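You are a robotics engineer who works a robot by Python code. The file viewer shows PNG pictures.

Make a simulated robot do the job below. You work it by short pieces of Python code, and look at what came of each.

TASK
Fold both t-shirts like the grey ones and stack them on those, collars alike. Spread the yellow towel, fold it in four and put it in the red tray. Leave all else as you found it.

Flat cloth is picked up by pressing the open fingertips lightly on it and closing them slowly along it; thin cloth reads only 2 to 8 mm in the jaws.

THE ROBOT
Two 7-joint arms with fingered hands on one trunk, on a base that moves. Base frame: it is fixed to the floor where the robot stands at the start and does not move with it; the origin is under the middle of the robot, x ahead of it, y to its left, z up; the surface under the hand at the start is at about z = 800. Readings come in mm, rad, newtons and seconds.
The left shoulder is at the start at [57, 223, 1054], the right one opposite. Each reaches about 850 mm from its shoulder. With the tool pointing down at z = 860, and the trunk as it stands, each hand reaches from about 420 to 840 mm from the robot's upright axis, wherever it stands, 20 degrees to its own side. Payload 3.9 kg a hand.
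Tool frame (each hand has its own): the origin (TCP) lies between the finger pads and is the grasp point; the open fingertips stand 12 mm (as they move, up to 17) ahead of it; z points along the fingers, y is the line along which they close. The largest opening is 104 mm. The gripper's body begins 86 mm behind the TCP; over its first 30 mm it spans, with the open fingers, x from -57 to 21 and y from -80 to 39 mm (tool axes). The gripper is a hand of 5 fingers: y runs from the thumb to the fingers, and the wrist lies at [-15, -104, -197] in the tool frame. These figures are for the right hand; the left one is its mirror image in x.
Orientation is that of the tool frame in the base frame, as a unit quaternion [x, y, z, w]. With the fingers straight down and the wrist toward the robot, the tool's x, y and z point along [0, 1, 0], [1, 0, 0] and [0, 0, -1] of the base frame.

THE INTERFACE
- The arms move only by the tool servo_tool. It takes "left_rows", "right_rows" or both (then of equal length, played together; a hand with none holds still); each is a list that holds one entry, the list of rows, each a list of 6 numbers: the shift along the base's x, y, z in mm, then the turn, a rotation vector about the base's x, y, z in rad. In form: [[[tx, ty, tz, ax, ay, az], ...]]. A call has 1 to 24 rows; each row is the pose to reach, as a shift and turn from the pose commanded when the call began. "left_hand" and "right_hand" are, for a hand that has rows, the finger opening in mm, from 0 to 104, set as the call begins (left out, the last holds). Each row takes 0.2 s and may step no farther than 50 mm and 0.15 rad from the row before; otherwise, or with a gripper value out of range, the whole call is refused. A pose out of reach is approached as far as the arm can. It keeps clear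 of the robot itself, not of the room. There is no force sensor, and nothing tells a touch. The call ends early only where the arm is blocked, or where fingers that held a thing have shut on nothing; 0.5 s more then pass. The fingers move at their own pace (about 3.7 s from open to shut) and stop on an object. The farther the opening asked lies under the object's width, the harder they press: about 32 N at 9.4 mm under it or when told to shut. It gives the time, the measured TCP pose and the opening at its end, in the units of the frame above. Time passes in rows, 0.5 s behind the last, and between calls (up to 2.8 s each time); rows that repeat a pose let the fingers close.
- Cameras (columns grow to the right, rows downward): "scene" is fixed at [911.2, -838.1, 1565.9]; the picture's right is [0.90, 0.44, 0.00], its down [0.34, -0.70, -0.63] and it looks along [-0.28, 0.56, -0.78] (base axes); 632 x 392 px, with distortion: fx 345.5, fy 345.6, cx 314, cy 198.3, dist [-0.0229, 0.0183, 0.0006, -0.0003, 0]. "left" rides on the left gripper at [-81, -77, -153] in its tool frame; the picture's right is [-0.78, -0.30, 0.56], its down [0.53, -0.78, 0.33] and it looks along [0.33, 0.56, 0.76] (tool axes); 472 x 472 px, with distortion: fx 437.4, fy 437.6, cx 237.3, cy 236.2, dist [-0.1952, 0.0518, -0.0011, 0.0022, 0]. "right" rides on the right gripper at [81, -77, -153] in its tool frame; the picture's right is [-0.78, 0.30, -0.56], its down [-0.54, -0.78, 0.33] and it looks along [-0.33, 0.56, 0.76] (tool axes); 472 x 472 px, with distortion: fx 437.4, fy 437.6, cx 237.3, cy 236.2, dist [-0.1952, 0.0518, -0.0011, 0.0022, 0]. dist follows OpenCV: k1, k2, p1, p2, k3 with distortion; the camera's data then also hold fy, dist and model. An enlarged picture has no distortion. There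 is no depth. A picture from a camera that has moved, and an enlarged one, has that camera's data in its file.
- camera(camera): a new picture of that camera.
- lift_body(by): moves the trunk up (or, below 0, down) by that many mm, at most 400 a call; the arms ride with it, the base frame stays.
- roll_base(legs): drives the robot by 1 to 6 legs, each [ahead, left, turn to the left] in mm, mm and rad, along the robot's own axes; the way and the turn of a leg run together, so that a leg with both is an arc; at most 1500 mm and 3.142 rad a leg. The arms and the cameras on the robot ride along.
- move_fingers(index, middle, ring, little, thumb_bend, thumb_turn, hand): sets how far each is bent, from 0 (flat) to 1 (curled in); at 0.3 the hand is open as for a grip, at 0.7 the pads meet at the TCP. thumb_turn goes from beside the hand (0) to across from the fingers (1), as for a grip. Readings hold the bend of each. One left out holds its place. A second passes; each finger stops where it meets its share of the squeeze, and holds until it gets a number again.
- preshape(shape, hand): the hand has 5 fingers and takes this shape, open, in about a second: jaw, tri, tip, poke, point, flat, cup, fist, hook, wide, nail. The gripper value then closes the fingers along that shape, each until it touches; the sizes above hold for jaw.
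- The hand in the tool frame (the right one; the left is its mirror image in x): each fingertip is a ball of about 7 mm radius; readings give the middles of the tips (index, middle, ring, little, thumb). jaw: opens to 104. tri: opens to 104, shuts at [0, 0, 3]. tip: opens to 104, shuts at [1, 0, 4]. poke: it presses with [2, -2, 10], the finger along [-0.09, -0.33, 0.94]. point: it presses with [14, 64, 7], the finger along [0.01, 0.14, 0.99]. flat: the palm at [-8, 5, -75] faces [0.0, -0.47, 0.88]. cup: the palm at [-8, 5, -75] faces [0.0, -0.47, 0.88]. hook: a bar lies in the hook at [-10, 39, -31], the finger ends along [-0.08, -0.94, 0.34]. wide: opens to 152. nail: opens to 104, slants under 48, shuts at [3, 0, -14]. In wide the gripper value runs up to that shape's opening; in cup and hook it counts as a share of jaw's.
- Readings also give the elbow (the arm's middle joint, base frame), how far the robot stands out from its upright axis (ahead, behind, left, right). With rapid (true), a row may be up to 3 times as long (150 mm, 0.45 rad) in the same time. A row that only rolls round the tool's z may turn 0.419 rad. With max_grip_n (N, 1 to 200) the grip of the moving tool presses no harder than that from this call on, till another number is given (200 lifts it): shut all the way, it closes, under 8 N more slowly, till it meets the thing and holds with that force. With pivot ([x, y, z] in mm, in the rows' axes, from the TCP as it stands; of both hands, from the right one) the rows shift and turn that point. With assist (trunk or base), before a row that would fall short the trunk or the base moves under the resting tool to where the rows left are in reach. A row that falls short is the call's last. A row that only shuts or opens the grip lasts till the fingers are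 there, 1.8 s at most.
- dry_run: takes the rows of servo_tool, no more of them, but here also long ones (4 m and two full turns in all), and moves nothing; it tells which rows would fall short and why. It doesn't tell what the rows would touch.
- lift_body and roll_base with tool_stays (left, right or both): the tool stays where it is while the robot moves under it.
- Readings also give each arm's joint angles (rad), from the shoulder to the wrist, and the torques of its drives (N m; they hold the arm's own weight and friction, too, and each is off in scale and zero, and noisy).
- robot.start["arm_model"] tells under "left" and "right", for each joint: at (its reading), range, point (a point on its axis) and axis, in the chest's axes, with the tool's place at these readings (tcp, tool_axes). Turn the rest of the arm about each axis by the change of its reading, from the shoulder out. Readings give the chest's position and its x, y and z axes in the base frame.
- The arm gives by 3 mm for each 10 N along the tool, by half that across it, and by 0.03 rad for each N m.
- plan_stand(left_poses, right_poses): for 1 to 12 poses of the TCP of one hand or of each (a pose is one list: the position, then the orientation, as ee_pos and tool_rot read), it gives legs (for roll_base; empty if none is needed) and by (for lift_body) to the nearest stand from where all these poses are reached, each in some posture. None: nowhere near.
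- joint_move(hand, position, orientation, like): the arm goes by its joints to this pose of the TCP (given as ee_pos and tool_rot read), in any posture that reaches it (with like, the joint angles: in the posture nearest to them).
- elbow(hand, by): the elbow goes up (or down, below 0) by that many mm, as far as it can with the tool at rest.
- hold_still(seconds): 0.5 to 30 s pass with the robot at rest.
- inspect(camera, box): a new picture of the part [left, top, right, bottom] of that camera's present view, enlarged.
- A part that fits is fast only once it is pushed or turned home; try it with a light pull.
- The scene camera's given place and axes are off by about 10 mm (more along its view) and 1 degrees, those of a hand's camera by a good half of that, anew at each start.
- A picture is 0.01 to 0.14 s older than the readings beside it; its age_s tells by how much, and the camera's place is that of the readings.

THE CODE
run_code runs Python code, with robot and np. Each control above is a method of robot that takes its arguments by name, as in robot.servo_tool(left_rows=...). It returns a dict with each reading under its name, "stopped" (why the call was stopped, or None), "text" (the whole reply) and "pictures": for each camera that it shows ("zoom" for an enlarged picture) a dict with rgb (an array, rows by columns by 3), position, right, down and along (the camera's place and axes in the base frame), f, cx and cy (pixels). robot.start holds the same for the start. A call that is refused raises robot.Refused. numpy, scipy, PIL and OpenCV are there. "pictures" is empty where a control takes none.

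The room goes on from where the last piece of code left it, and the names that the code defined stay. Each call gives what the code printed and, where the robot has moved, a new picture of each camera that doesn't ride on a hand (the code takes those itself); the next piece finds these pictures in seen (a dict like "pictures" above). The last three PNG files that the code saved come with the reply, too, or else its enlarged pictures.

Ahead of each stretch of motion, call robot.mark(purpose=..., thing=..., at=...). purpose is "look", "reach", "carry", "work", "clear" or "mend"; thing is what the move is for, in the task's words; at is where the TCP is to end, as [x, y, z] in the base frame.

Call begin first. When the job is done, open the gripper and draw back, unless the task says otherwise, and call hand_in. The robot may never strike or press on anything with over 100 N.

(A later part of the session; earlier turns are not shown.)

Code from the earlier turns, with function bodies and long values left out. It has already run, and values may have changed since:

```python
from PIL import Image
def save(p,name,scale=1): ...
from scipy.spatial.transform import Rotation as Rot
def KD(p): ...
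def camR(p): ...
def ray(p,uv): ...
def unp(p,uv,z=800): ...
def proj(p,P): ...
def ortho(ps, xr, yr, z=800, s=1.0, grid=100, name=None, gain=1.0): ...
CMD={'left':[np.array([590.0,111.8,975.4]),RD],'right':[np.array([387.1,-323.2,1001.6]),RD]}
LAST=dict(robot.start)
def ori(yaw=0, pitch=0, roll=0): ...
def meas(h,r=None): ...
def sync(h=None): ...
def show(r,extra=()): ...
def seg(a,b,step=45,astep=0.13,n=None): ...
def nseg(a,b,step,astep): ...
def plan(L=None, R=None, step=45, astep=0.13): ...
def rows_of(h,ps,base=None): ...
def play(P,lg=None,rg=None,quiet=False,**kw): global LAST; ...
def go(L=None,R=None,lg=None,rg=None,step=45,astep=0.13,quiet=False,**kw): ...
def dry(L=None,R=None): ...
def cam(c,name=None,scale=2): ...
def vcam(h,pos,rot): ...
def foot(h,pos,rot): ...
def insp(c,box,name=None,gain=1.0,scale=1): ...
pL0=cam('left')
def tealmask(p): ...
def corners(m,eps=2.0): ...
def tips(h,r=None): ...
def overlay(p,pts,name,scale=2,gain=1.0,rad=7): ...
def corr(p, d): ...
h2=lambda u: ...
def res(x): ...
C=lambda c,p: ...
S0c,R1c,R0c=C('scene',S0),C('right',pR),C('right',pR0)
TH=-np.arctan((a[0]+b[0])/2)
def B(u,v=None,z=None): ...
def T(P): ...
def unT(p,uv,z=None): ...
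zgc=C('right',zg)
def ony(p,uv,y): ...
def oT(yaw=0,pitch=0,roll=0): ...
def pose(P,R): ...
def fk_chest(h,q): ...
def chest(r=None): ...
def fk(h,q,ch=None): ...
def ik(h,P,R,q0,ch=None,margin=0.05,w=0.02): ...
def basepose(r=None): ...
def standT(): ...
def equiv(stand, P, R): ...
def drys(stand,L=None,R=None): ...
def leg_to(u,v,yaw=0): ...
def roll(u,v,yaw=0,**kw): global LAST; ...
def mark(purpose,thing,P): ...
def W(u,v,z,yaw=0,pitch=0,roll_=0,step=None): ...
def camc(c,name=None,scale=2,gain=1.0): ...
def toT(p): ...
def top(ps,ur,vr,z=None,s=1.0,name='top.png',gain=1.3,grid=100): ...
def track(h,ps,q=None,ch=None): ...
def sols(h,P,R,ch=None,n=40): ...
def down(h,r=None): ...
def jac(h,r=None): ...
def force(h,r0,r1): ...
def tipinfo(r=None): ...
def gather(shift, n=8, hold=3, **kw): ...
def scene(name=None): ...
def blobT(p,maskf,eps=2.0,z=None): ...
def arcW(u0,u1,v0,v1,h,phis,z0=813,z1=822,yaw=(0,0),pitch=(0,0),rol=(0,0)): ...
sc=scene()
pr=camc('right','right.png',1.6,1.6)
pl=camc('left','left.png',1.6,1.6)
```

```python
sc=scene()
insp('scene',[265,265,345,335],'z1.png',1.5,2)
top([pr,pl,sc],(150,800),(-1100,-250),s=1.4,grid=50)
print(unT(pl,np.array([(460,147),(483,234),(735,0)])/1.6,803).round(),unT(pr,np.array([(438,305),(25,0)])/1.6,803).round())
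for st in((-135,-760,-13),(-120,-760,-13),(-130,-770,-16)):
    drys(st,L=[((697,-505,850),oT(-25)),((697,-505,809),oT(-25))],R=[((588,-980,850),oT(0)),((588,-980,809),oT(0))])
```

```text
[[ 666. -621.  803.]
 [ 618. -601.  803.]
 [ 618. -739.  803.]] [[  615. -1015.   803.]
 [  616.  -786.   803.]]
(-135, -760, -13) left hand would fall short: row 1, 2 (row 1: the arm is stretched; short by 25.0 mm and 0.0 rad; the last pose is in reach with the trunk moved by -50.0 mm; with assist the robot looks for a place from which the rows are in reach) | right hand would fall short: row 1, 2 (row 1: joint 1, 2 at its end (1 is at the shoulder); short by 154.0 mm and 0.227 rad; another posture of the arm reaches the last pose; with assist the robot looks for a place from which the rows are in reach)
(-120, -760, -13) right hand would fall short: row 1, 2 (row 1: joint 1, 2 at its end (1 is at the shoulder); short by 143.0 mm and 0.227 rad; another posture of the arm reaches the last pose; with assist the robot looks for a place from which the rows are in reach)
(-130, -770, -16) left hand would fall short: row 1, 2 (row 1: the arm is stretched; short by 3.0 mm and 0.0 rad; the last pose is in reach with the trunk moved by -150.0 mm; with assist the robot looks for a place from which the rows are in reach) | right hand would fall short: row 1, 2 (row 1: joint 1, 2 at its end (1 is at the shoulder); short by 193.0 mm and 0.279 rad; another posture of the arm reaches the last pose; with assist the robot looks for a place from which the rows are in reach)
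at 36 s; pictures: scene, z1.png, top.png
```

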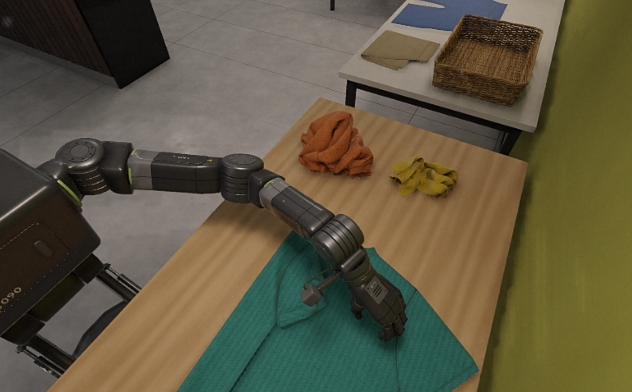

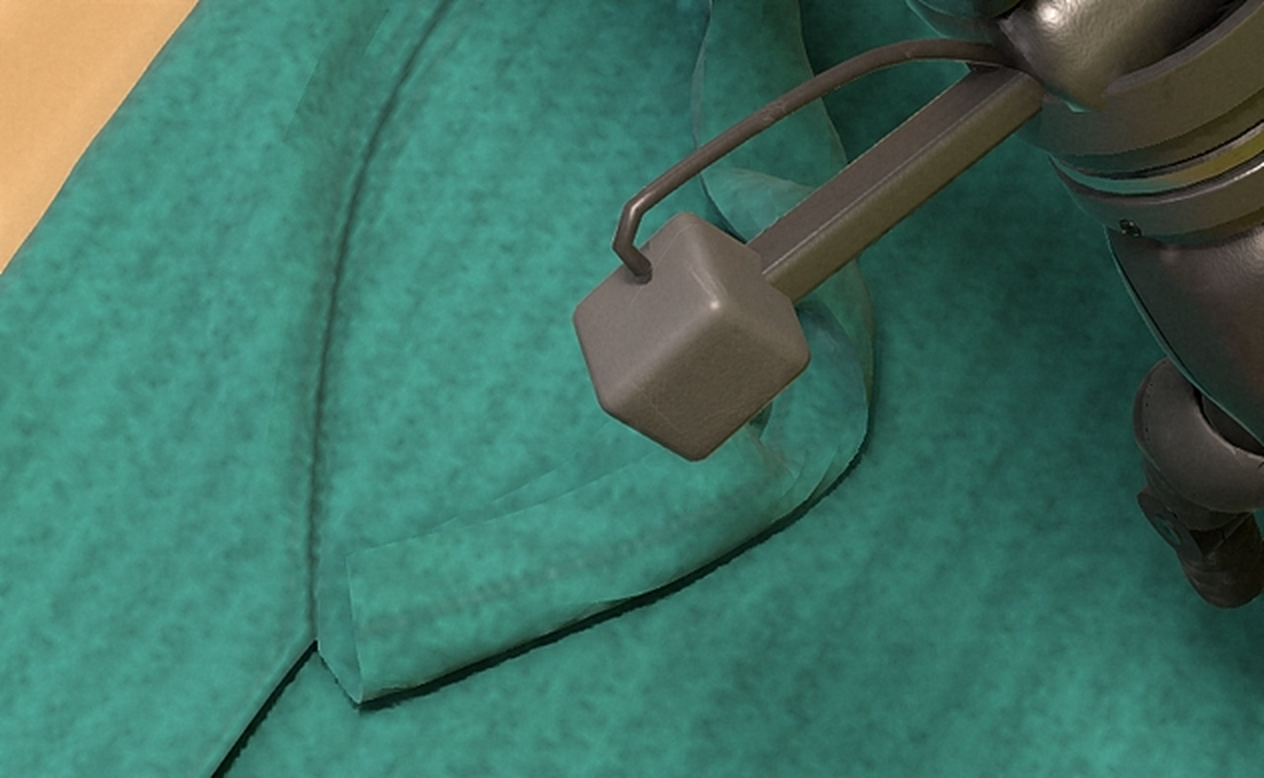

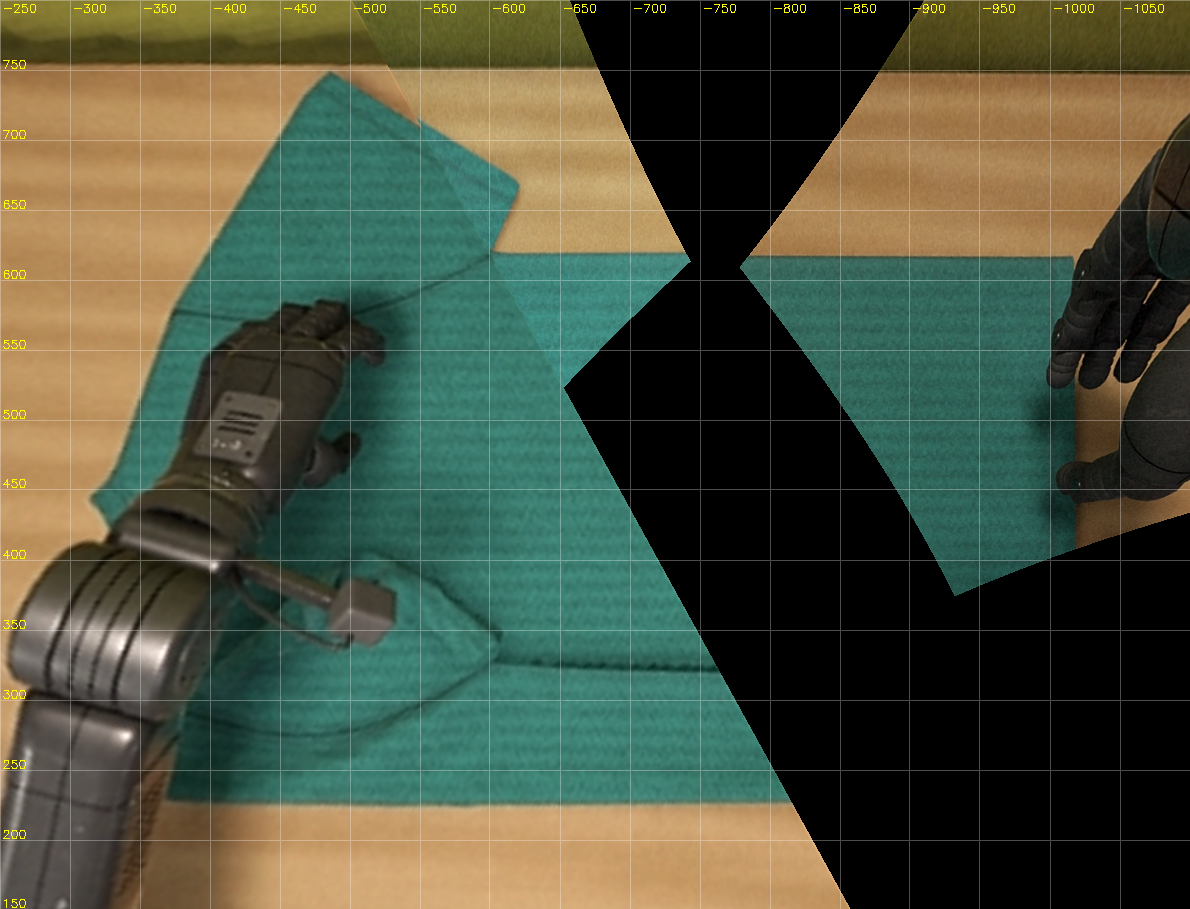

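```python
print(LAST['left_joint angles'],LAST['right_joint angles'])
def chest_at(stand):
    b,a=basepose(); c,A=chest(); M=Rot.from_euler('z',TH+np.radians(stand[2])-a)
    return M.apply(c-b)+B(stand[0],stand[1],0),M.as_matrix()@A
st=(-120,-765,-13); ch=chest_at(st)
P,R=W(575,-980,900)
ss=sols('right',P,R,ch,n=60)
for q in sorted(ss,key=lambda q:q[0])[::2]: print(q,T(fk('right',q,ch)[2][3]).round())
for h,w in(('left',W(697,-505,809,-25)),('right',W(588,-980,809))):
    P,R=w; sh=fk(h,LAST[h+'_joint angles'],ch)[2][1]; wr=P+R.apply([15 if h=='left' else -15,-104,-197]); print(h,np.linalg.norm(wr-sh))
```

```text
[1.517, 0.581, -1.042, 1.035, 1.072, -1.18, 0.192] [-1.136, 2.553, 1.183, 1.424, 1.286, -0.949, 0.995]
[ 1.37 -0.19 -0.14  0.91  0.05 -1.47  0.03] [  202. -1004.   957.]
[ 1.37 -0.33  0.15  0.91 -0.22 -1.46 -0.11] [ 202. -966.  961.]
[ 1.37 -0.33  0.15  0.91 -0.22 -1.46 -0.11] [ 202. -966.  961.]
[ 1.37 -0.34  0.18  0.91 -0.25 -1.46 -0.13] [ 201. -962.  962.]
[ 1.38 -0.13 -0.27  0.91  0.17 -1.47  0.1 ] [  202. -1021.   959.]
[ 1.41 -0.05 -0.45  0.91 -2.8   1.44 -2.95] [  202. -1044.   967.]
[ 1.49  0.06 -0.75  0.91 -2.53  1.37 -2.82] [  200. -1078.   988.]
[ 1.51  0.08 -0.82  0.91 -2.47  1.35 -2.79] [  200. -1084.   994.]
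[ 1.56  0.12 -0.95  0.91 -2.35  1.31 -2.74] [  199. -1095.  1008.]
[ 1.74  0.2  -1.41  0.91  1.17 -1.13  0.53] [  195. -1116.  1060.]
[ 1.8   0.2  -1.55  0.91 -1.86  1.07 -2.59] [  194. -1117.  1076.]
[ 2.11  0.09 -2.31  0.91 -1.13  0.72 -2.62] [  187. -1082.  1161.]
[ 2.17  0.02 -2.5   0.91 -0.89  0.64 -2.7 ] [  186. -1063.  1177.]
left 632.7358857090026
right 597.3031358332794
at 36 s; pictures: none, as the robot has not moved
```

```python
def jm(h,P,R,like=None):
    global LAST
    a=dict(hand=h,position=[float(t) for t in P],orientation=[float(t) for t in R.as_quat()])
    if like is not None: a['like']=[float(t) for t in like]
    r=robot.joint_move(**a); LAST=r; CMD[h]=[np.array(P,float),R]
    if r['stopped'] or np.linalg.norm(meas(h)[0]-P)>15: sync(h)
    show(r,[h+'_joint angles']); return r
st=(-120,-725,-16); ch=chest_at(st)
for h,w in(('left',W(688,-515,809,-22)),('right',W(588,-982,809))):
    P,R=w; sh=fk(h,LAST[h+'_joint angles'],ch)[2][1]; wr=P+R.apply([15 if h=='left' else -15,-104,-197]); print(h,np.linalg.norm(wr-sh))
Lp=equiv(st,(675,-515,875),oT(-22)); Rp=equiv(st,(575,-982,925),oT(0)); print(T(Lp[0]),T(Rp[0]))
mark('reach','teal t-shirt',(688,-515,860))
go(L=[Lp],R=[W(480,-940,930)],lg=34,rg=34)
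q,ep,er=ik('right',Rp[0],Rp[1],[1.7,0.2,-1.2,1.0,1.0,-1.2,0.5]); print(q,ep,er)
jm('right',Rp[0],Rp[1],q)
r=roll(*st)
```

```text
left 603.5430734738534
right 610.6922828901621
[ 501.   -376.45  875.  ] [ 534.79 -852.84  925.  ]
!! time: 36.7
left_ee_pos: [897.4, -520.9, 871.0]
left_tool_rot: [0.779, 0.627, 0.0, 0.001]
left_finger_gap: 34.6
left_shape: jaw
left_bend: [0.57, 0.57, 0.57, 0.57, 0.56, 1.0]
left_fingertips: [[-6.6, 24.6, 4.2], [10.3, 23.7, 4.0], [27.3, 25.0, -0.5], [42.5, 27.1, -12.2], [0.0, -23.8, 1.4]]
left_joint angles: [1.51, 0.642, -1.019, 1.025, 1.11, -1.175, 0.129]
left_joint torques: [19.14, 1.99, 6.1, 1.75, -0.12, 0.8, -0.06]
left_elbow: [511.0, -403.0, 1003.0]
right_ee_pos: [822.1, -1002.3, 879.2]
right_tool_rot: [0.727, 0.686, 0.003, 0.001]
right_finger_gap: 33.1
right_shape: jaw
right_bend: [0.57, 0.57, 0.57, 0.57, 0.57, 1.0]
right_fingertips: [[5.6, 23.7, 4.0], [-11.3, 24.0, 4.6], [-27.3, 25.5,
t=36.7 stopped=None
 left pos [897.4, -520.9, 871.0] gap 34.6  elbow [511.0, -403.0, 1003.0] err [   7.1 -115.8   -4. ]
 right pos [822.1, -1002.3, 879.2] gap 33.1  elbow [475.0, -1196.0, 1118.0] err [-14.3 -35.8 -50.8]
 base [161.5, -785.9, -0.056] chest [184.3, -790.6, 1059.4] trunk [-177.0, 214.0]
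[ 1.72  0.13 -1.19  0.77  1.08 -1.2   0.33] 0.1219608216401501 5.6859557347449855e-05
Traceback (most recent call last):
  File "code25", line 16, in <module>
    jm('right',Rp[0],Rp[1],q)
    ~~^^^^^^^^^^^^^^^^^^^^^^^
  File "code25", line 6, in jm
    r=robot.joint_move(**a); LAST=r; CMD[h]=[np.array(P,float),R]
Refused: it found no way there; nothing moved
at 37 s; pictures: scene
```

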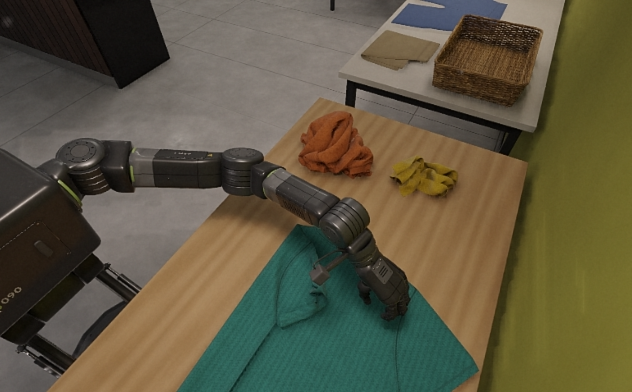

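```python
class Short(Exception): pass
def play(P,lg=None,rg=None,quiet=False,**kw):
    global LAST
    n=len(next(iter(P.values()))); i=0
    nch=int(np.ceil(n/24)); sz=int(np.ceil(n/nch))
    while i<n:
        a={}
        for h in P: a[h+'_rows']=[rows_of(h,P[h][i:i+sz])]
        if i==0:
            if lg is not None: a['left_hand']=lg
            if rg is not None: a['right_hand']=rg
        r=robot.servo_tool(**a,**kw); LAST=r
        for h in P: CMD[h]=list(P[h][min(n,i+sz)-1])
        bad=r['stopped'] or any(np.linalg.norm(meas(h)[0]-CMD[h][0])>15 for h in P)
        if bad:
            print('!!',[l for l in r['text'].split('\n') if l.split(':')[0] not in r]); show(r,['left_joint angles','right_joint angles']); sync(); raise Short()
        i+=sz
    if not quiet: show(r)
    return r
print([l for l in LAST['text'].split('\n') if l.split(':')[0] not in LAST])
def jpath(h,q0,q1):
    Ps=[fk(h,q0+(q1-q0)*t) for t in np.linspace(0,1,25)]
    P=np.array([a[0] for a in Ps]); d=P[-1]-P[0]; t=np.clip((P-P[0])@d/max(1e-9,d@d),0,1)
    dev=np.linalg.norm(P-P[0]-t[:,None]*d,axis=1).max()
    return round(dev),round(P[:,2].min()-min(P[0,2],P[-1,2])),round(P[:,2].min()),round(min(a[2][3][2] for a in Ps))
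qn=np.array(LAST['right_joint angles']); print(qn)
def rel(x_,y_,z_):
    b,a=basepose(); return Rot.from_euler('z',a).apply([x_,y_,z_])+b
q1=ik('right',Rp[0],Rp[1],[1.7,0.2,-1.2,1.0,1.0,-1.2,0.5])[0]
print('direct',jpath('right',qn,q1))
for x_,y_,z_ in[(600,-280,930),(550,-330,950),(500,-350,950),(450,-350,950),(420,-330,950),(500,-450,950)]:
    P=rel(x_,y_,z_); q0,w=track('right',seg(tuple(CMD['right']),(P,oT())),qn)
    print((x_,y_,z_),q0,round(w),jpath('right',q0,q1))
```

```text
[]
[-1.16  2.56  1.24  1.41  1.27 -0.99  0.98]
direct (639, -210, 671, 895)
(600, -280, 930) [-0.99  2.2   1.23  1.7   1.34 -1.07  0.85] 0 (425, -232, 693, 883)
(550, -330, 950) [-0.9   1.99  1.23  1.84  1.38 -1.14  0.75] 0 (321, -217, 708, 875)
(500, -350, 950) [-0.84  1.83  1.23  2.    1.37 -1.2   0.73] 0 (254, -202, 723, 866)
(450, -350, 950) [-0.78  1.69  1.24  2.17  1.37 -1.29  0.76] 0 (230, -180, 745, 859)
(420, -330, 950) [-0.75  1.66  1.25  2.29  1.36 -1.34  0.84] 0 (222, -162, 763, 858)
(500, -450, 950) [-0.82  1.69  1.22  1.81  1.46 -1.18  0.38] 0 (249, -225, 700, 856)
at 37 s; pictures: none, as the robot has not moved
```

```python
best=[]
for x_,y_,z_ in[(500,-400,950),(480,-350,950),(450,-380,950),(450,-300,950),(420,-330,950),(470,-430,930)]:
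    P=rel(x_,y_,z_); q0,w=track('right',seg(tuple(CMD['right']),(P,oT())),qn)
    for g in([0.3,1.3,0.1],[0.8,1.2,-0.4],[1.2,1.1,-0.9],[1.5,1.1,-1.2]):
        q1,ep,er=ik('right',P,oT(),np.r_[g,q0[3:]])
        print((x_,y_,z_),q0[:3],q1,round(ep),jpath('right',q0,q1))
```

```text
(500, -400, 950) [-0.82  1.75  1.22] [ 1.    1.2  -0.34  1.92  1.18 -1.57  0.45] 0 (97, -17, 933, 983)
(500, -400, 950) [-0.82  1.75  1.22] [ 1.07  1.26 -0.46  1.92  1.22 -1.51  0.47] 0 (90, -16, 934, 998)
(500, -400, 950) [-0.82  1.75  1.22] [ 1.35  1.36 -0.82  1.92  1.3  -1.38  0.51] 0 (78, -14, 936, 1028)
(500, -400, 950) [-0.82  1.75  1.22] [ 1.61  1.39 -1.13  1.92  1.34 -1.32  0.53] 0 (73, -16, 934, 1040)
(480, -350, 950) [-0.81  1.78  1.23] [ 1.04  1.16 -0.38  2.07  1.16 -1.65  0.61] 0 (102, -18, 932, 977)
(480, -350, 950) [-0.81  1.78  1.23] [ 1.1   1.21 -0.48  2.07  1.19 -1.59  0.64] 0 (96, -16, 934, 991)
(480, -350, 950) [-0.81  1.78  1.23] [ 1.37  1.32 -0.83  2.07  1.26 -1.46  0.68] 0 (84, -14, 936, 1023)
(480, -350, 950) [-0.81  1.78  1.23] [ 1.63  1.36 -1.13  2.07  1.3  -1.38  0.71] 0 (79, -15, 935, 1037)
(450, -380, 950) [-0.78  1.63  1.25] [ 0.81  1.34 -0.19  2.12  1.27 -1.53  0.58] 0 (43, -6, 944, 1003)
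(450, -380, 950) [-0.78  1.63  1.25] [ 0.91  1.41 -0.33  2.12  1.31 -1.46  0.6 ] 0 (34, -4, 946, 1023)
(450, -380, 950) [-0.78  1.63  1.25] [ 1.29  1.49 -0.77  2.12  1.35 -1.36  0.62] 0 (25, -4, 946, 1047)
(450, -380, 950) [-0.78  1.63  1.25] [ 1.59  1.5  -1.09  2.12  1.36 -1.33  0.63] 0 (23, -4, 946, 1053)
(450, -300, 950) [-0.79  1.82  1.24] [ 1.09  1.11 -0.43  2.24  1.15 -1.75  0.79] 0 (108, -19, 931, 971)
(450, -300, 950) [-0.79  1.82  1.24] [ 1.15  1.15 -0.51  2.24  1.17 -1.7   0.82] 0 (102, -17, 933, 984)
(450, -300, 950) [-0.79  1.82  1.24] [ 1.4   1.27 -0.84  2.24  1.24 -1.56  0.87] 0 (90, -14, 936, 1018)
(450, -300, 950) [-0.79  1.82  1.24] [ 1.65  1.31 -1.13  2.24  1.27 -1.47  0.9 ] 0 (85, -14, 936, 1034)
(420, -330, 950) [-0.75  1.66  1.25] [ 0.9   1.3  -0.25  2.29  1.26 -1.63  0.76] 0 (48, -7, 943, 998)
(420, -330, 950) [-0.75  1.66  1.25] [ 0.97  1.35 -0.35  2.29  1.28 -1.57  0.78] 0 (42, -6, 944, 1014)
(420, -330, 950) [-0.75  1.66  1.25] [ 1.32  1.45 -0.76  2.29  1.32 -1.46  0.81] 0 (32, -4, 946, 1042)
(420, -330, 950) [-0.75  1.66  1.25] [ 1.61  1.47 -1.08  2.29  1.34 -1.42  0.82] 0 (29, -5, 945, 1051)
(470, -430, 930) [-0.81  1.6   1.2 ] [ 0.7   1.45 -0.22  1.97  1.33 -1.32  0.44] 0 (23, -2, 928, 1028)
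(470, -430, 930) [-0.81  1.6   1.2 ] [ 0.79  1.49 -0.34  1.97  1.35 -1.28  0.45] 0 (19, -2, 928, 1038)
(470, -430, 930) [-0.81  1.6   1.2 ] [ 1.22  1.53 -0.8   1.97  1.38 -1.23  0.46] 0 (14, -2, 928, 1052)
(470, -430, 930) [-0.81  1.6   1.2 ] [ 1.54  1.54 -1.13  1.97  1.38 -1.21  0.46] 0 (13, -2, 928, 1055)
at 37 s; pictures: none, as the robot has not moved
```

```python
P=rel(490,-390,950)
mark('mend','right arm posture',T(P))
go(L=[Lp],R=[(P,oT())])
q1,ep,er=ik('right',P,oT(),np.r_[[1.5,1.2,-1.1],LAST['right_joint angles'][3:]]); print(q1,jpath('right',np.array(LAST['right_joint angles']),q1))
jm('right',P,oT(),q1)
pr=camc('right','right.png',1.6,1.8); pG1=pr
mark('reach','teal t-shirt',(688,-515,860))
r=roll(*st); print(r['stands out'])
pr=camc('right','right2.png',1.6,1.8); pG2=pr; pl=camc('left','left.png',1.6,1.6)
dry(L=[W(688,-515,850,-22),W(688,-515,809,-22)],R=[W(588,-982,870),W(588,-982,809)]);
```

```text
t=38.7 stopped=None
 left pos [890.7, -405.3, 875.2] gap 33.5  elbow [491.0, -373.0, 1010.0] err [ 0.4 -0.2  0.2]
 right pos [629.4, -1203.1, 949.7] gap 33.1  elbow [249.0, -1338.0, 1102.0] err [ 0.5 -0.4 -0.3]
 base [161.5, -785.9, -0.056] chest [183.4, -791.1, 1059.4] trunk [-177.0, 214.0]
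[ 1.58  1.4  -1.09  1.97  1.33 -1.34  0.57] (63, -14, 936, 1042)
t=43.2 stopped=None
 left pos [890.2, -405.7, 875.5] gap 33.5  elbow [491.0, -373.0, 1011.0] err [-0.1 -0.6  0.5]
 right pos [629.0, -1203.2, 949.3] gap 33.1  elbow [265.0, -1339.0, 1048.0] err [ 0.1 -0.5 -0.7]
 base [161.5, -785.9, -0.056] chest [182.7, -791.3, 1060.3] trunk [-177.0, 214.0]
 right_joint angles [1.503, 1.391, -1.002, 1.972, 1.319, -1.353, 0.571]
t=45.2 stopped=None
 left pos [1056.6, -553.5, 876.3] gap 33.5  elbow [683.0, -411.0, 1011.0] err [0. 0. 0.]
 right pos [583.4, -1246.9, 949.5] gap 33.1  elbow [196.0, -1276.0, 1048.0] err [0. 0. 0.]
 base [251.4, -720.5, -0.339] chest [269.7, -727.0, 1060.4] trunk [-178.0, 213.0]
stand (array([-118.3, -728.7]), np.float64(-16.07))
[770.0, 420.0, 510.0, 610.0]
every row is in reach
left fingertips at the last pose, as now bent (base frame): [[1089.0, -570.0, 804.0], [1096.0, -555.0, 804.0], [1104.0, -541.0, 808.0], [1112.0, -527.0, 820.0], [1047.0, -544.0, 805.0]]
right fingertips at the last pose, as now bent (base frame): [[966.0, -1010.0, 805.0], [965.0, -1027.0, 805.0], [965.0, -1043.0, 809.0], [966.0, -1059.0, 822.0], [917.0, -1013.0, 806.0]]
at 45 s; pictures: scene, right.png, right2.png, left.png
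```

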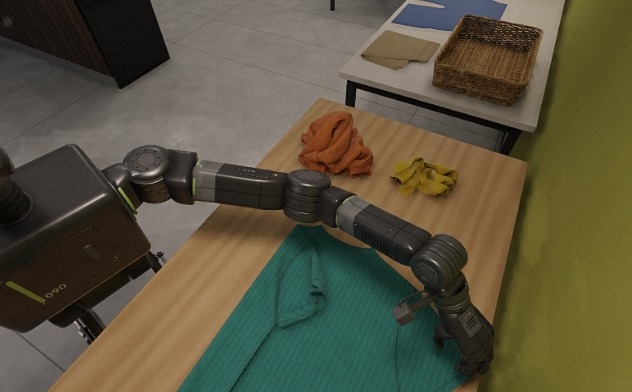

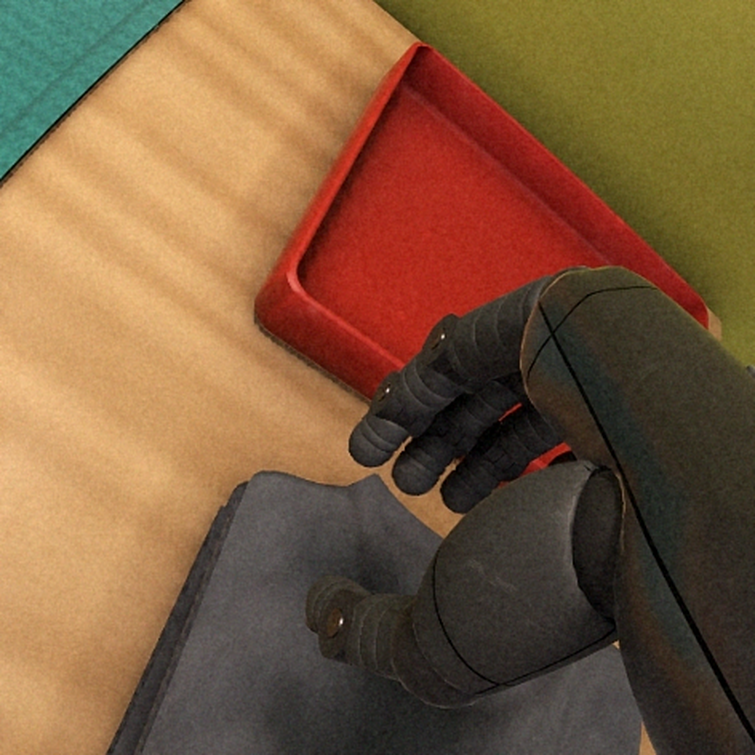

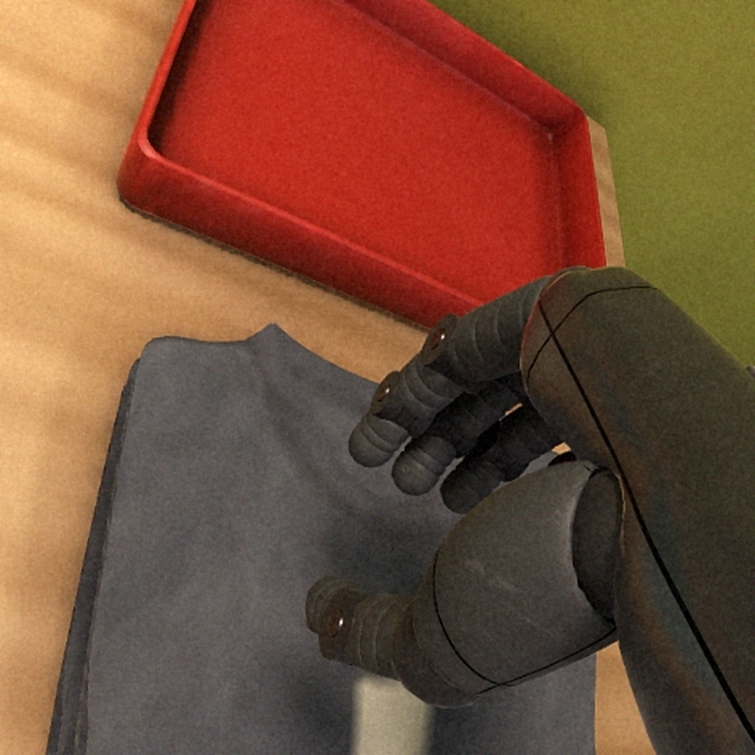

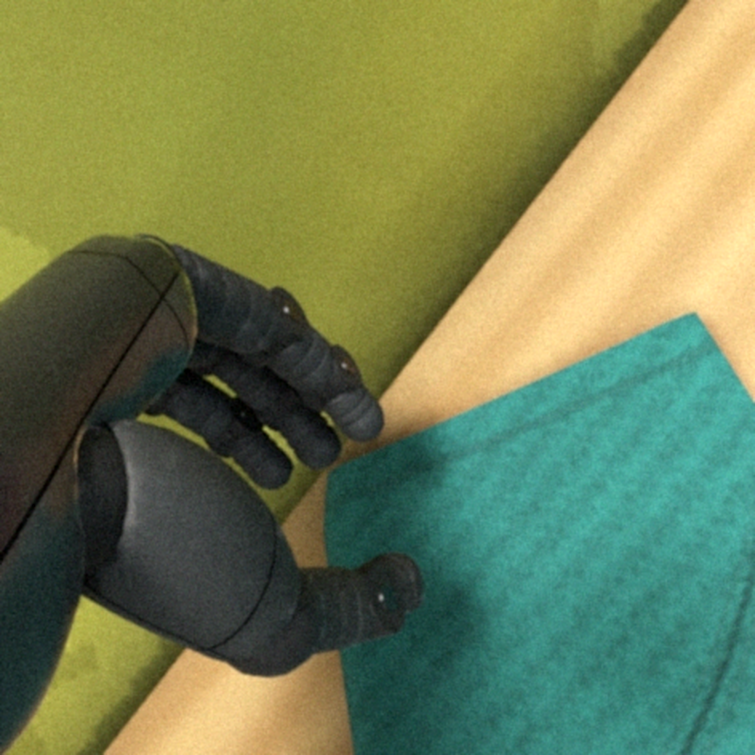

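```python
def tri(obs):
    A=np.zeros((3,3));b=np.zeros(3)
    for p_,u in obs:
        d=ray(p_,[u])[0]; M=np.eye(3)-np.outer(d,d); A+=M; b+=M@p_['position']
    X=np.linalg.solve(A,b)
    return T(X).round(1),[round(float(np.linalg.norm(np.cross(X-p_['position'],ray(p_,[u])[0]))),1) for p_,u in obs]
hs=lambda u,s=1.6:(np.array(u,float)+.5)/s-.5
print('baseboard',unT(C('left',pL0),h2([(338,617),(455,556)]),0).round())
print('grey collar L',tri([(pG1,hs((377,475))),(pG2,hs((273,324))),(zgc,h2((188,120)))]))
print('tray rim',tri([(pG1,hs((291,277))),(pG2,hs((143,145))),(R1c,h2((385,272)))]))
print('cuff',unT(pl,hs([(328,470),(695,314)]),803).round())
```

```text
baseboard [[778. 927.   0.]
 [768. 662.   0.]]
grey collar L (array([  373.9, -1251.2,   816.5]), [0.8, 0.6, 0.4])
tray rim (array([  427.3, -1159.1,   840.7]), [0.6, 0.6, 1.2])
cuff [[ 751. -489.  803.]
 [ 667. -621.  803.]]
at 45 s; pictures: none, as the robot has not moved
```

```python
dry(L=[W(697,-516,830,-22),W(697,-516,809,-22)],R=[W(586,-982,860),W(586,-982,809)])
mark('reach','teal t-shirt',(697,-516,809))
r=go(L=[W(690,-516,860,-22),W(697,-516,822,-22,step=18),W(697,-516,809,-22,step=5)],R=[W(570,-985,870),W(586,-982,822,step=18),W(586,-982,809,step=5)])
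tipinfo()
pr=camc('right','right0.png',1.6,1.6);pl=camc('left','left0.png',1.6,1.6)
if max(meas('left')[0][2],meas('right')[0][2])<816:
    mark('work','teal t-shirt',(683,-510,809))
    r=gather({'left':-15,'right':-15},n=5,hold=4); tipinfo()
pr=camc('right','right.png',1.6,1.6);pl=camc('left','left.png',1.6,1.6)
def pair(a,b,name='pair.png'):
    Image.fromarray(np.hstack([np.array(Image.open(a)),np.array(Image.open(b))])).save(name)
pair('left0.png','right0.png','pair0.png');pair('left.png','right.png')
```

```text
every row is in reach
left fingertips at the last pose, as now bent (base frame): [[1097.0, -572.0, 804.0], [1105.0, -556.0, 804.0], [1112.0, -542.0, 808.0], [1121.0, -529.0, 820.0], [1056.0, -545.0, 805.0]]
right fingertips at the last pose, as now bent (base frame): [[964.0, -1010.0, 805.0], [963.0, -1026.0, 805.0], [963.0, -1043.0, 809.0], [964.0, -1059.0, 822.0], [915.0, -1013.0, 806.0]]
t=48.9 stopped=None
 left pos [1078.9, -555.0, 812.4] gap 33.8  elbow [690.0, -444.0, 993.0] err [1.1 0.9 3.4]
 right pos [940.5, -1013.7, 812.8] gap 33.8  elbow [533.0, -1067.0, 1001.0] err [0.8 0.9 3.8]
 base [251.4, -720.5, -0.339] chest [270.1, -725.6, 1061.1] trunk [-178.0, 213.0]
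left tcp [ 698.1 -515.1  812.4] tips z [801.5 801.6 806.  817.7 802.3] bend [0.57, 0.57, 0.57, 0.57, 0.58, 1.0] gap 33.8 tq [15.34, 1.66, 2.45, 1.08, -0.02, 0.18, -0.12]
right tcp [ 586.7 -981.1  812.8] tips z [801.9 801.3 806.9 818.6 802.7] bend [0.57, 0.57, 0.57, 0.57, 0.57, 1.0] gap 33.8 tq [16.71, -1.71, 2.43, 0.77, -0.01, 0.17, -0.13]
t=51.2 stopped=None
 left pos [1064.6, -550.0, 812.6] gap 0.0  elbow [681.0, -420.0, 984.0] err [ 0.4 -0.6  3.6]
 right pos [926.2, -1012.4, 813.1] gap 0.0  elbow [523.0, -1087.0, 994.0] err [1.5 1.3 4.1]
 base [251.4, -720.5, -0.339] chest [269.6, -725.8, 1060.8] trunk [-178.0, 213.0]
left tcp [ 683.5 -510.9  812.6] tips z [801.9 801.6 805.8 817.5 802.8] bend [0.7, 0.7, 0.72, 0.72, 0.7, 1.0] gap 0.0 tq [13.88, 3.72, 2.99, 1.07, -0.47, 0.51, -0.06]
right tcp [ 572.4 -980.6  813.1] tips z [801.1 802.9 806.5 817.8 802.5] bend [0.69, 0.71, 0.72, 0.72, 0.7, 1.0] gap 0.0 tq [15.18, -0.77, 2.49, 0.85, -0.02, -0.19, -0.12]
at 51 s; pictures: scene, left.png, pair0.png, pair.png
```

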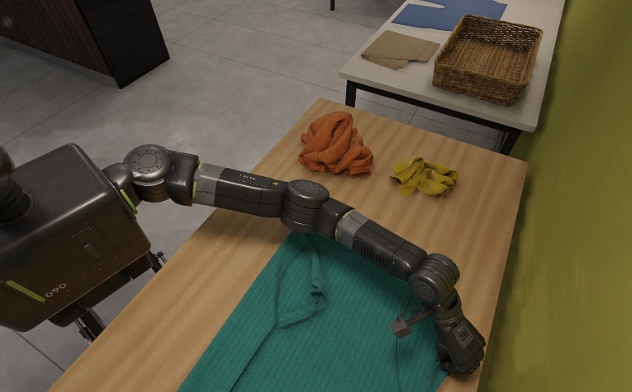

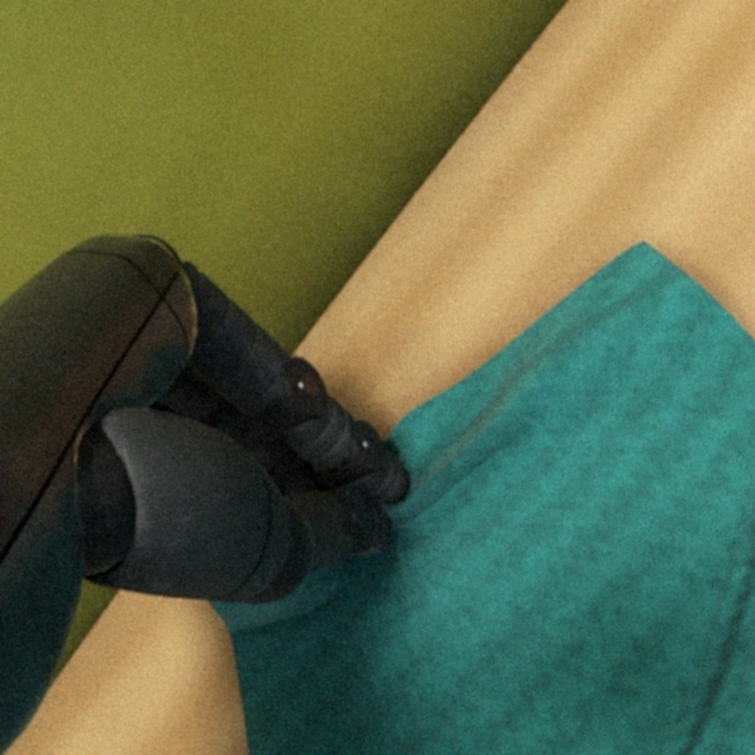

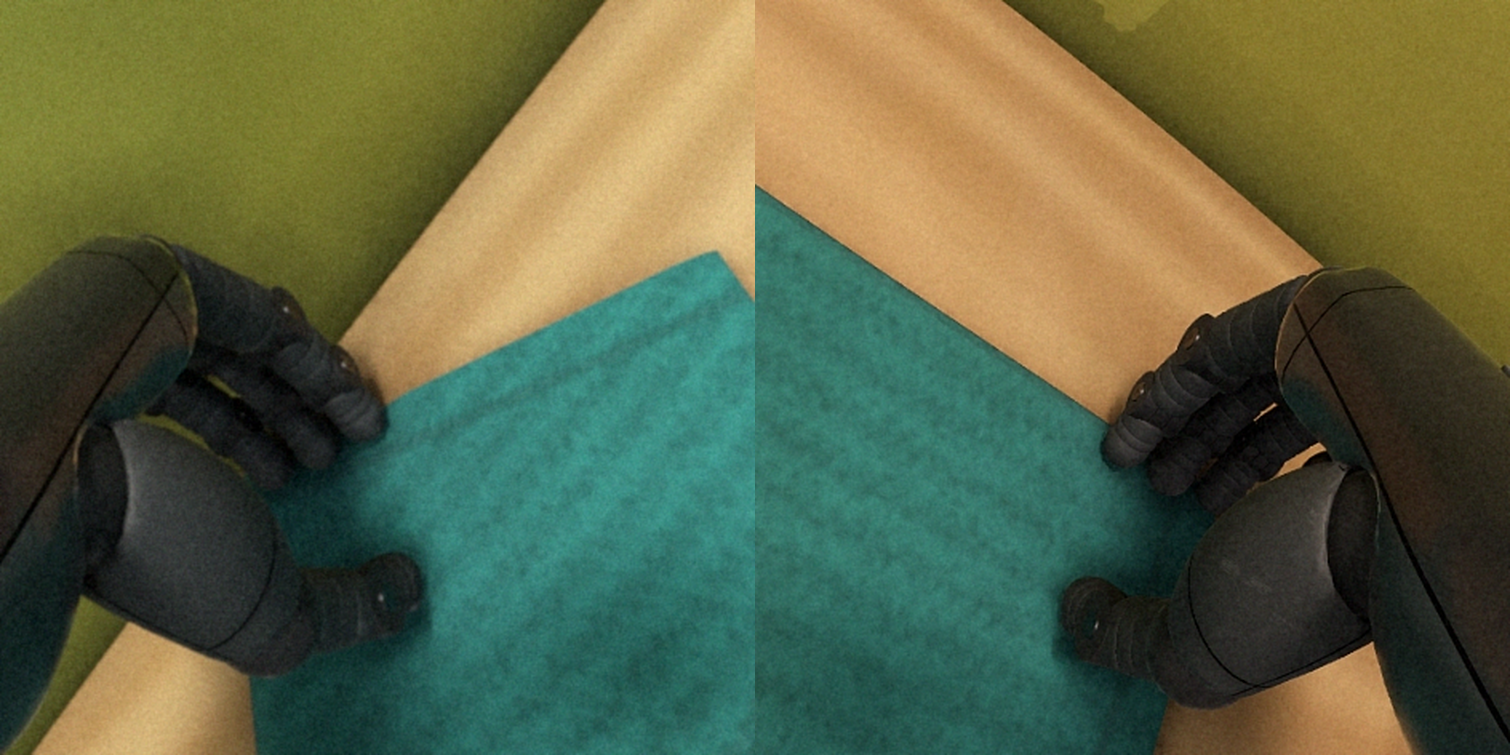

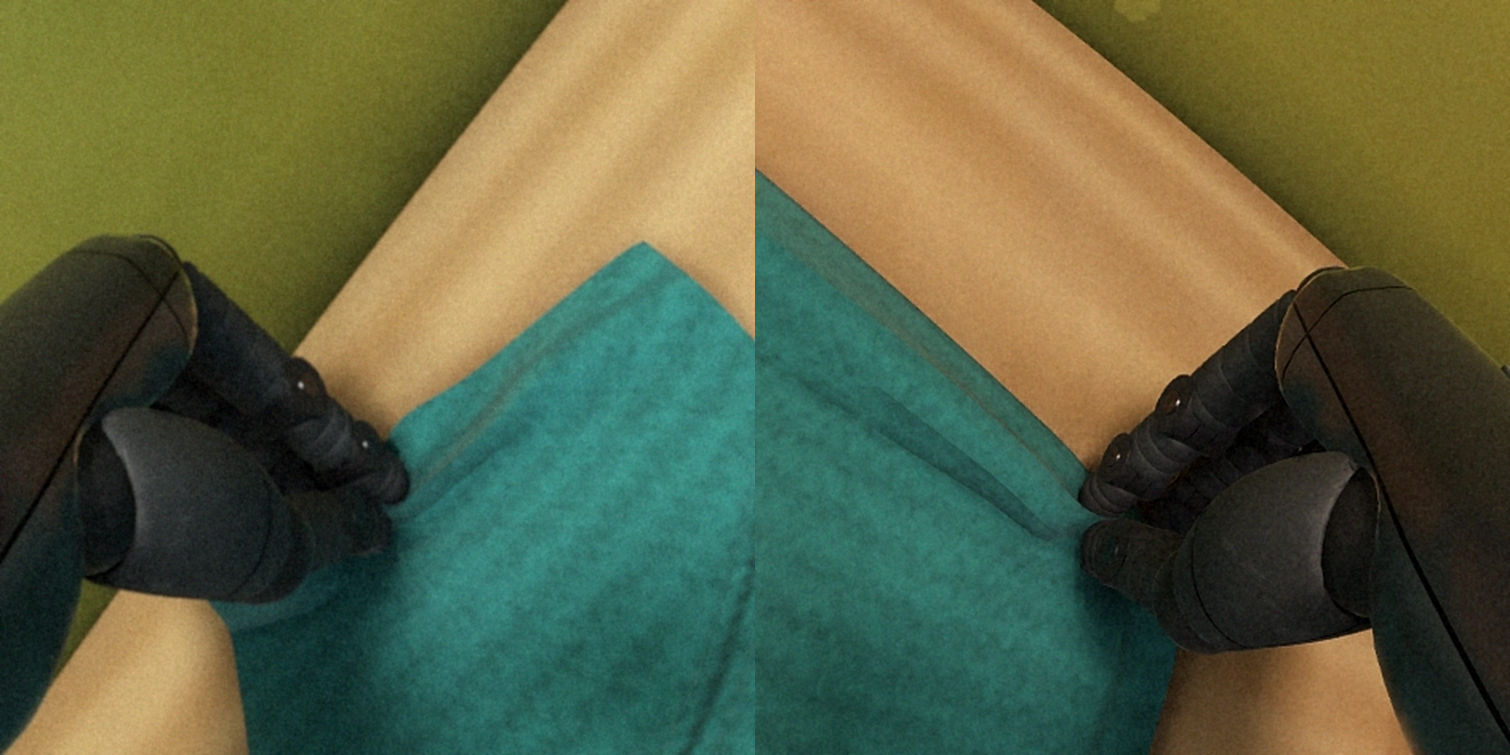

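```python
aL=lambda ph:arcW(683,327,-511,-511,135,ph,z1=836,yaw=(-22,10),pitch=(0,35))
aR=lambda ph:arcW(572,434,-981,-981,52,ph,z1=832,pitch=(0,40))
ph=np.arange(10,91,10)
dry(L=aL(ph),R=aR(ph))
mark('work','teal t-shirt',(327,-511,836))
r=go(L=aL(ph),R=aR(ph))
pr=camc('right','right.png',1.6,1.6);pl=camc('left','left.png',1.6,1.6);pair('left.png','right.png')
insp('scene',[200,190,500,391],'z1.png',1.3,2);
for st in((-250,-760,-5),(-270,-790,0)):
    drys(st,L=[(T(w[0]),w[1]) for w in aL([90,120,150,180])],R=[(T(w[0]),w[1]) for w in aR([90,120,150,180])])
```

```text
every row is in reach
left fingertips at the last pose, as now bent (base frame): [[889.0, -547.0, 956.0], [895.0, -527.0, 956.0], [891.0, -513.0, 959.0], [892.0, -497.0, 971.0], [883.0, -536.0, 954.0]]
right fingertips at the last pose, as now bent (base frame): [[864.0, -1002.0, 872.0], [860.0, -1019.0, 872.0], [856.0, -1036.0, 875.0], [852.0, -1051.0, 887.0], [851.0, -1007.0, 869.0]]
t=54.4 stopped=None
 left pos [886.4, -539.4, 959.5] gap 0.0  elbow [567.0, -261.0, 1025.0] err [0.  0.3 0. ]
 right pos [856.7, -1007.8, 875.4] gap 0.0  elbow [445.0, -1185.0, 971.0] err [-0.2  0.9  0.9]
 base [251.4, -720.5, -0.339] chest [270.8, -725.7, 1059.6] trunk [-178.0, 213.0]
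(-250, -760, -5) every row is in reach
(-270, -790, 0) every row is in reach
at 55 s; pictures: scene, left.png, pair.png, z1.png
```

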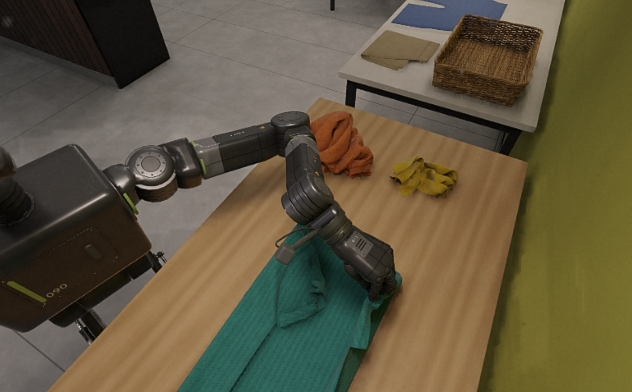

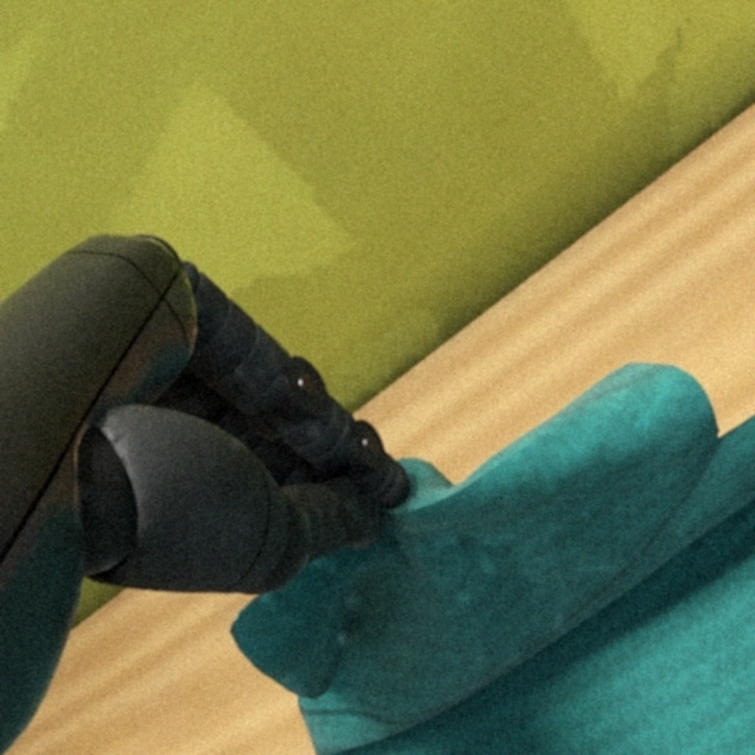

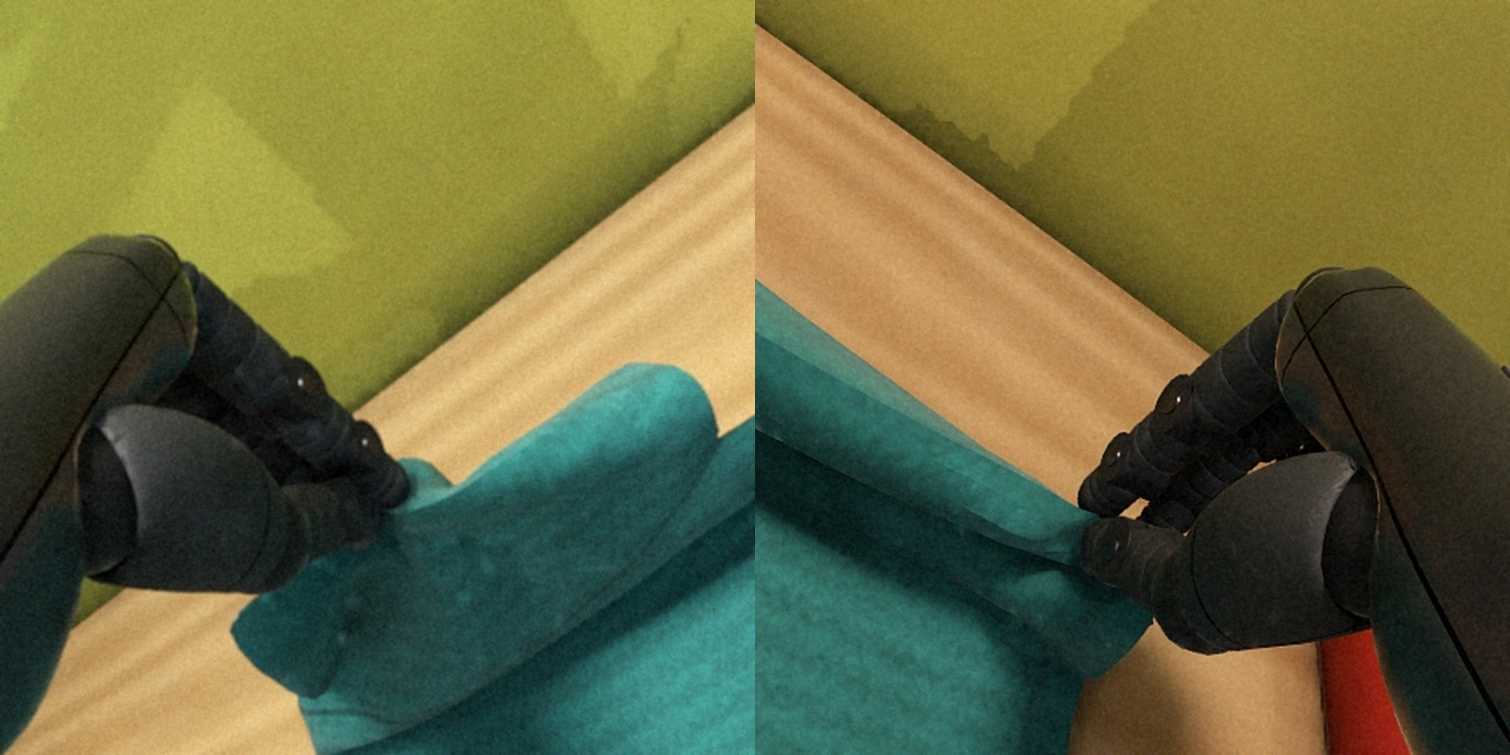

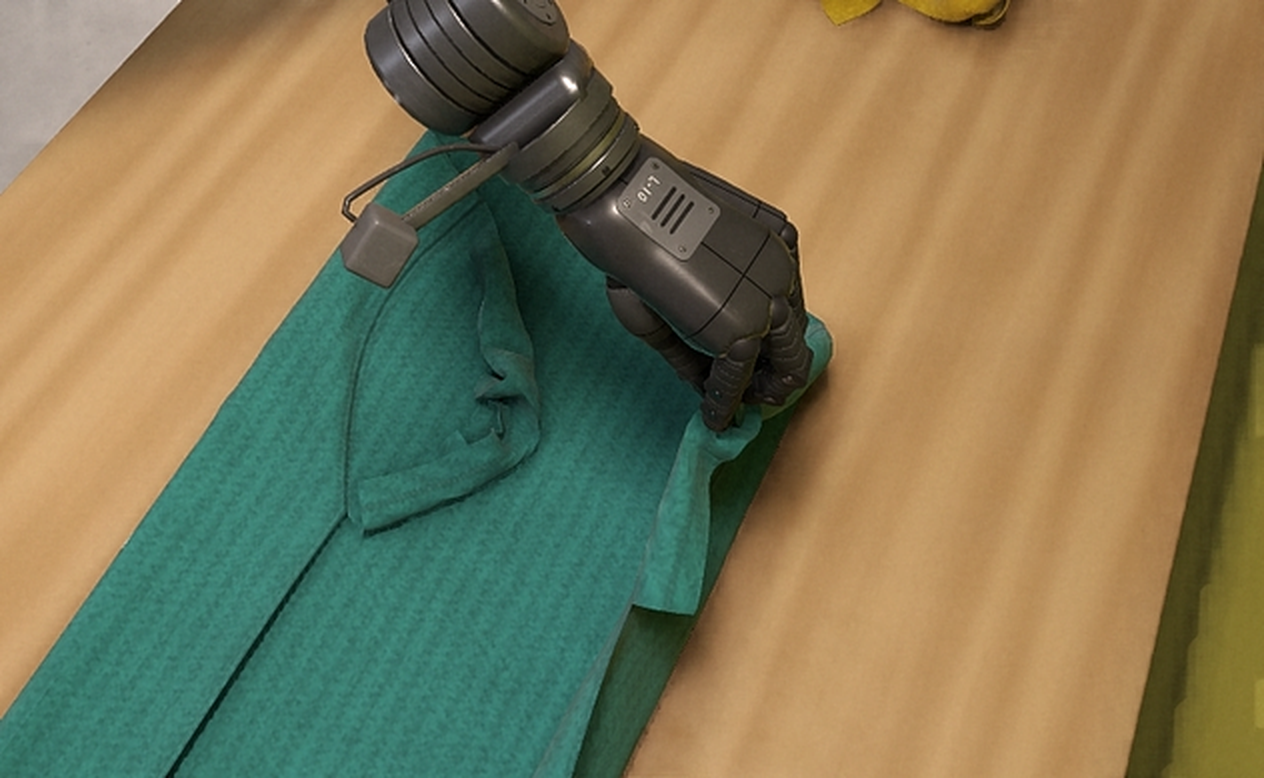

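```python
r=roll(-255,-765,-5,tool_stays='both')
assert not r['stopped']
ph=np.arange(100,181,10)
dry(L=aL(ph),R=aR(ph))
r=go(L=aL(ph),R=aR(ph))
pr=camc('right','right.png',1.6,1.6);pl=camc('left','left.png',1.6,1.6);pair('left.png','right.png')
sc=scene(); top([pr,pl,sc],(150,650),(-1100,-250),s=1.4,grid=50,z=806)
insp('scene',[170,200,450,391],'z1.png',1.3,2);
```

```text
t=58.4 stopped=None
 left pos [888.1, -540.0, 959.2] gap 0.0  elbow [480.0, -367.0, 1009.0] err [0. 0. 0.]
 right pos [858.3, -1007.8, 875.8] gap 0.0  elbow [416.0, -1141.0, 990.0] err [0. 0. 0.]
 base [115.4, -749.8, -0.146] chest [135.1, -751.2, 1060.6] trunk [-179.0, 213.0]
stand (array([-252.4, -765.9]), np.float64(-5.01))
every row is in reach
left fingertips at the last pose, as now bent (base frame): [[712.0, -536.0, 834.0], [716.0, -513.0, 835.0], [705.0, -502.0, 836.0], [698.0, -487.0, 847.0], [707.0, -524.0, 832.0]]
right fingertips at the last pose, as now bent (base frame): [[795.0, -998.0, 831.0], [791.0, -1017.0, 830.0], [786.0, -1032.0, 831.0], [779.0, -1047.0, 842.0], [784.0, -1003.0, 824.0]]
t=61.5 stopped=None
 left pos [709.6, -528.9, 835.7] gap 0.0  elbow [360.0, -274.0, 936.0] err [ 0.9  0.3 -0.3]
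 right pos [787.6, -1004.8, 831.0] gap 0.0  elbow [338.0, -1192.0, 906.0] err [-0.4 -0.1 -1. ]
 base [115.5, -749.8, -0.146] chest [133.4, -751.1, 1060.9] trunk [-179.0, 213.0]
at 62 s; pictures: scene, pair.png, top.png, z1.png
```

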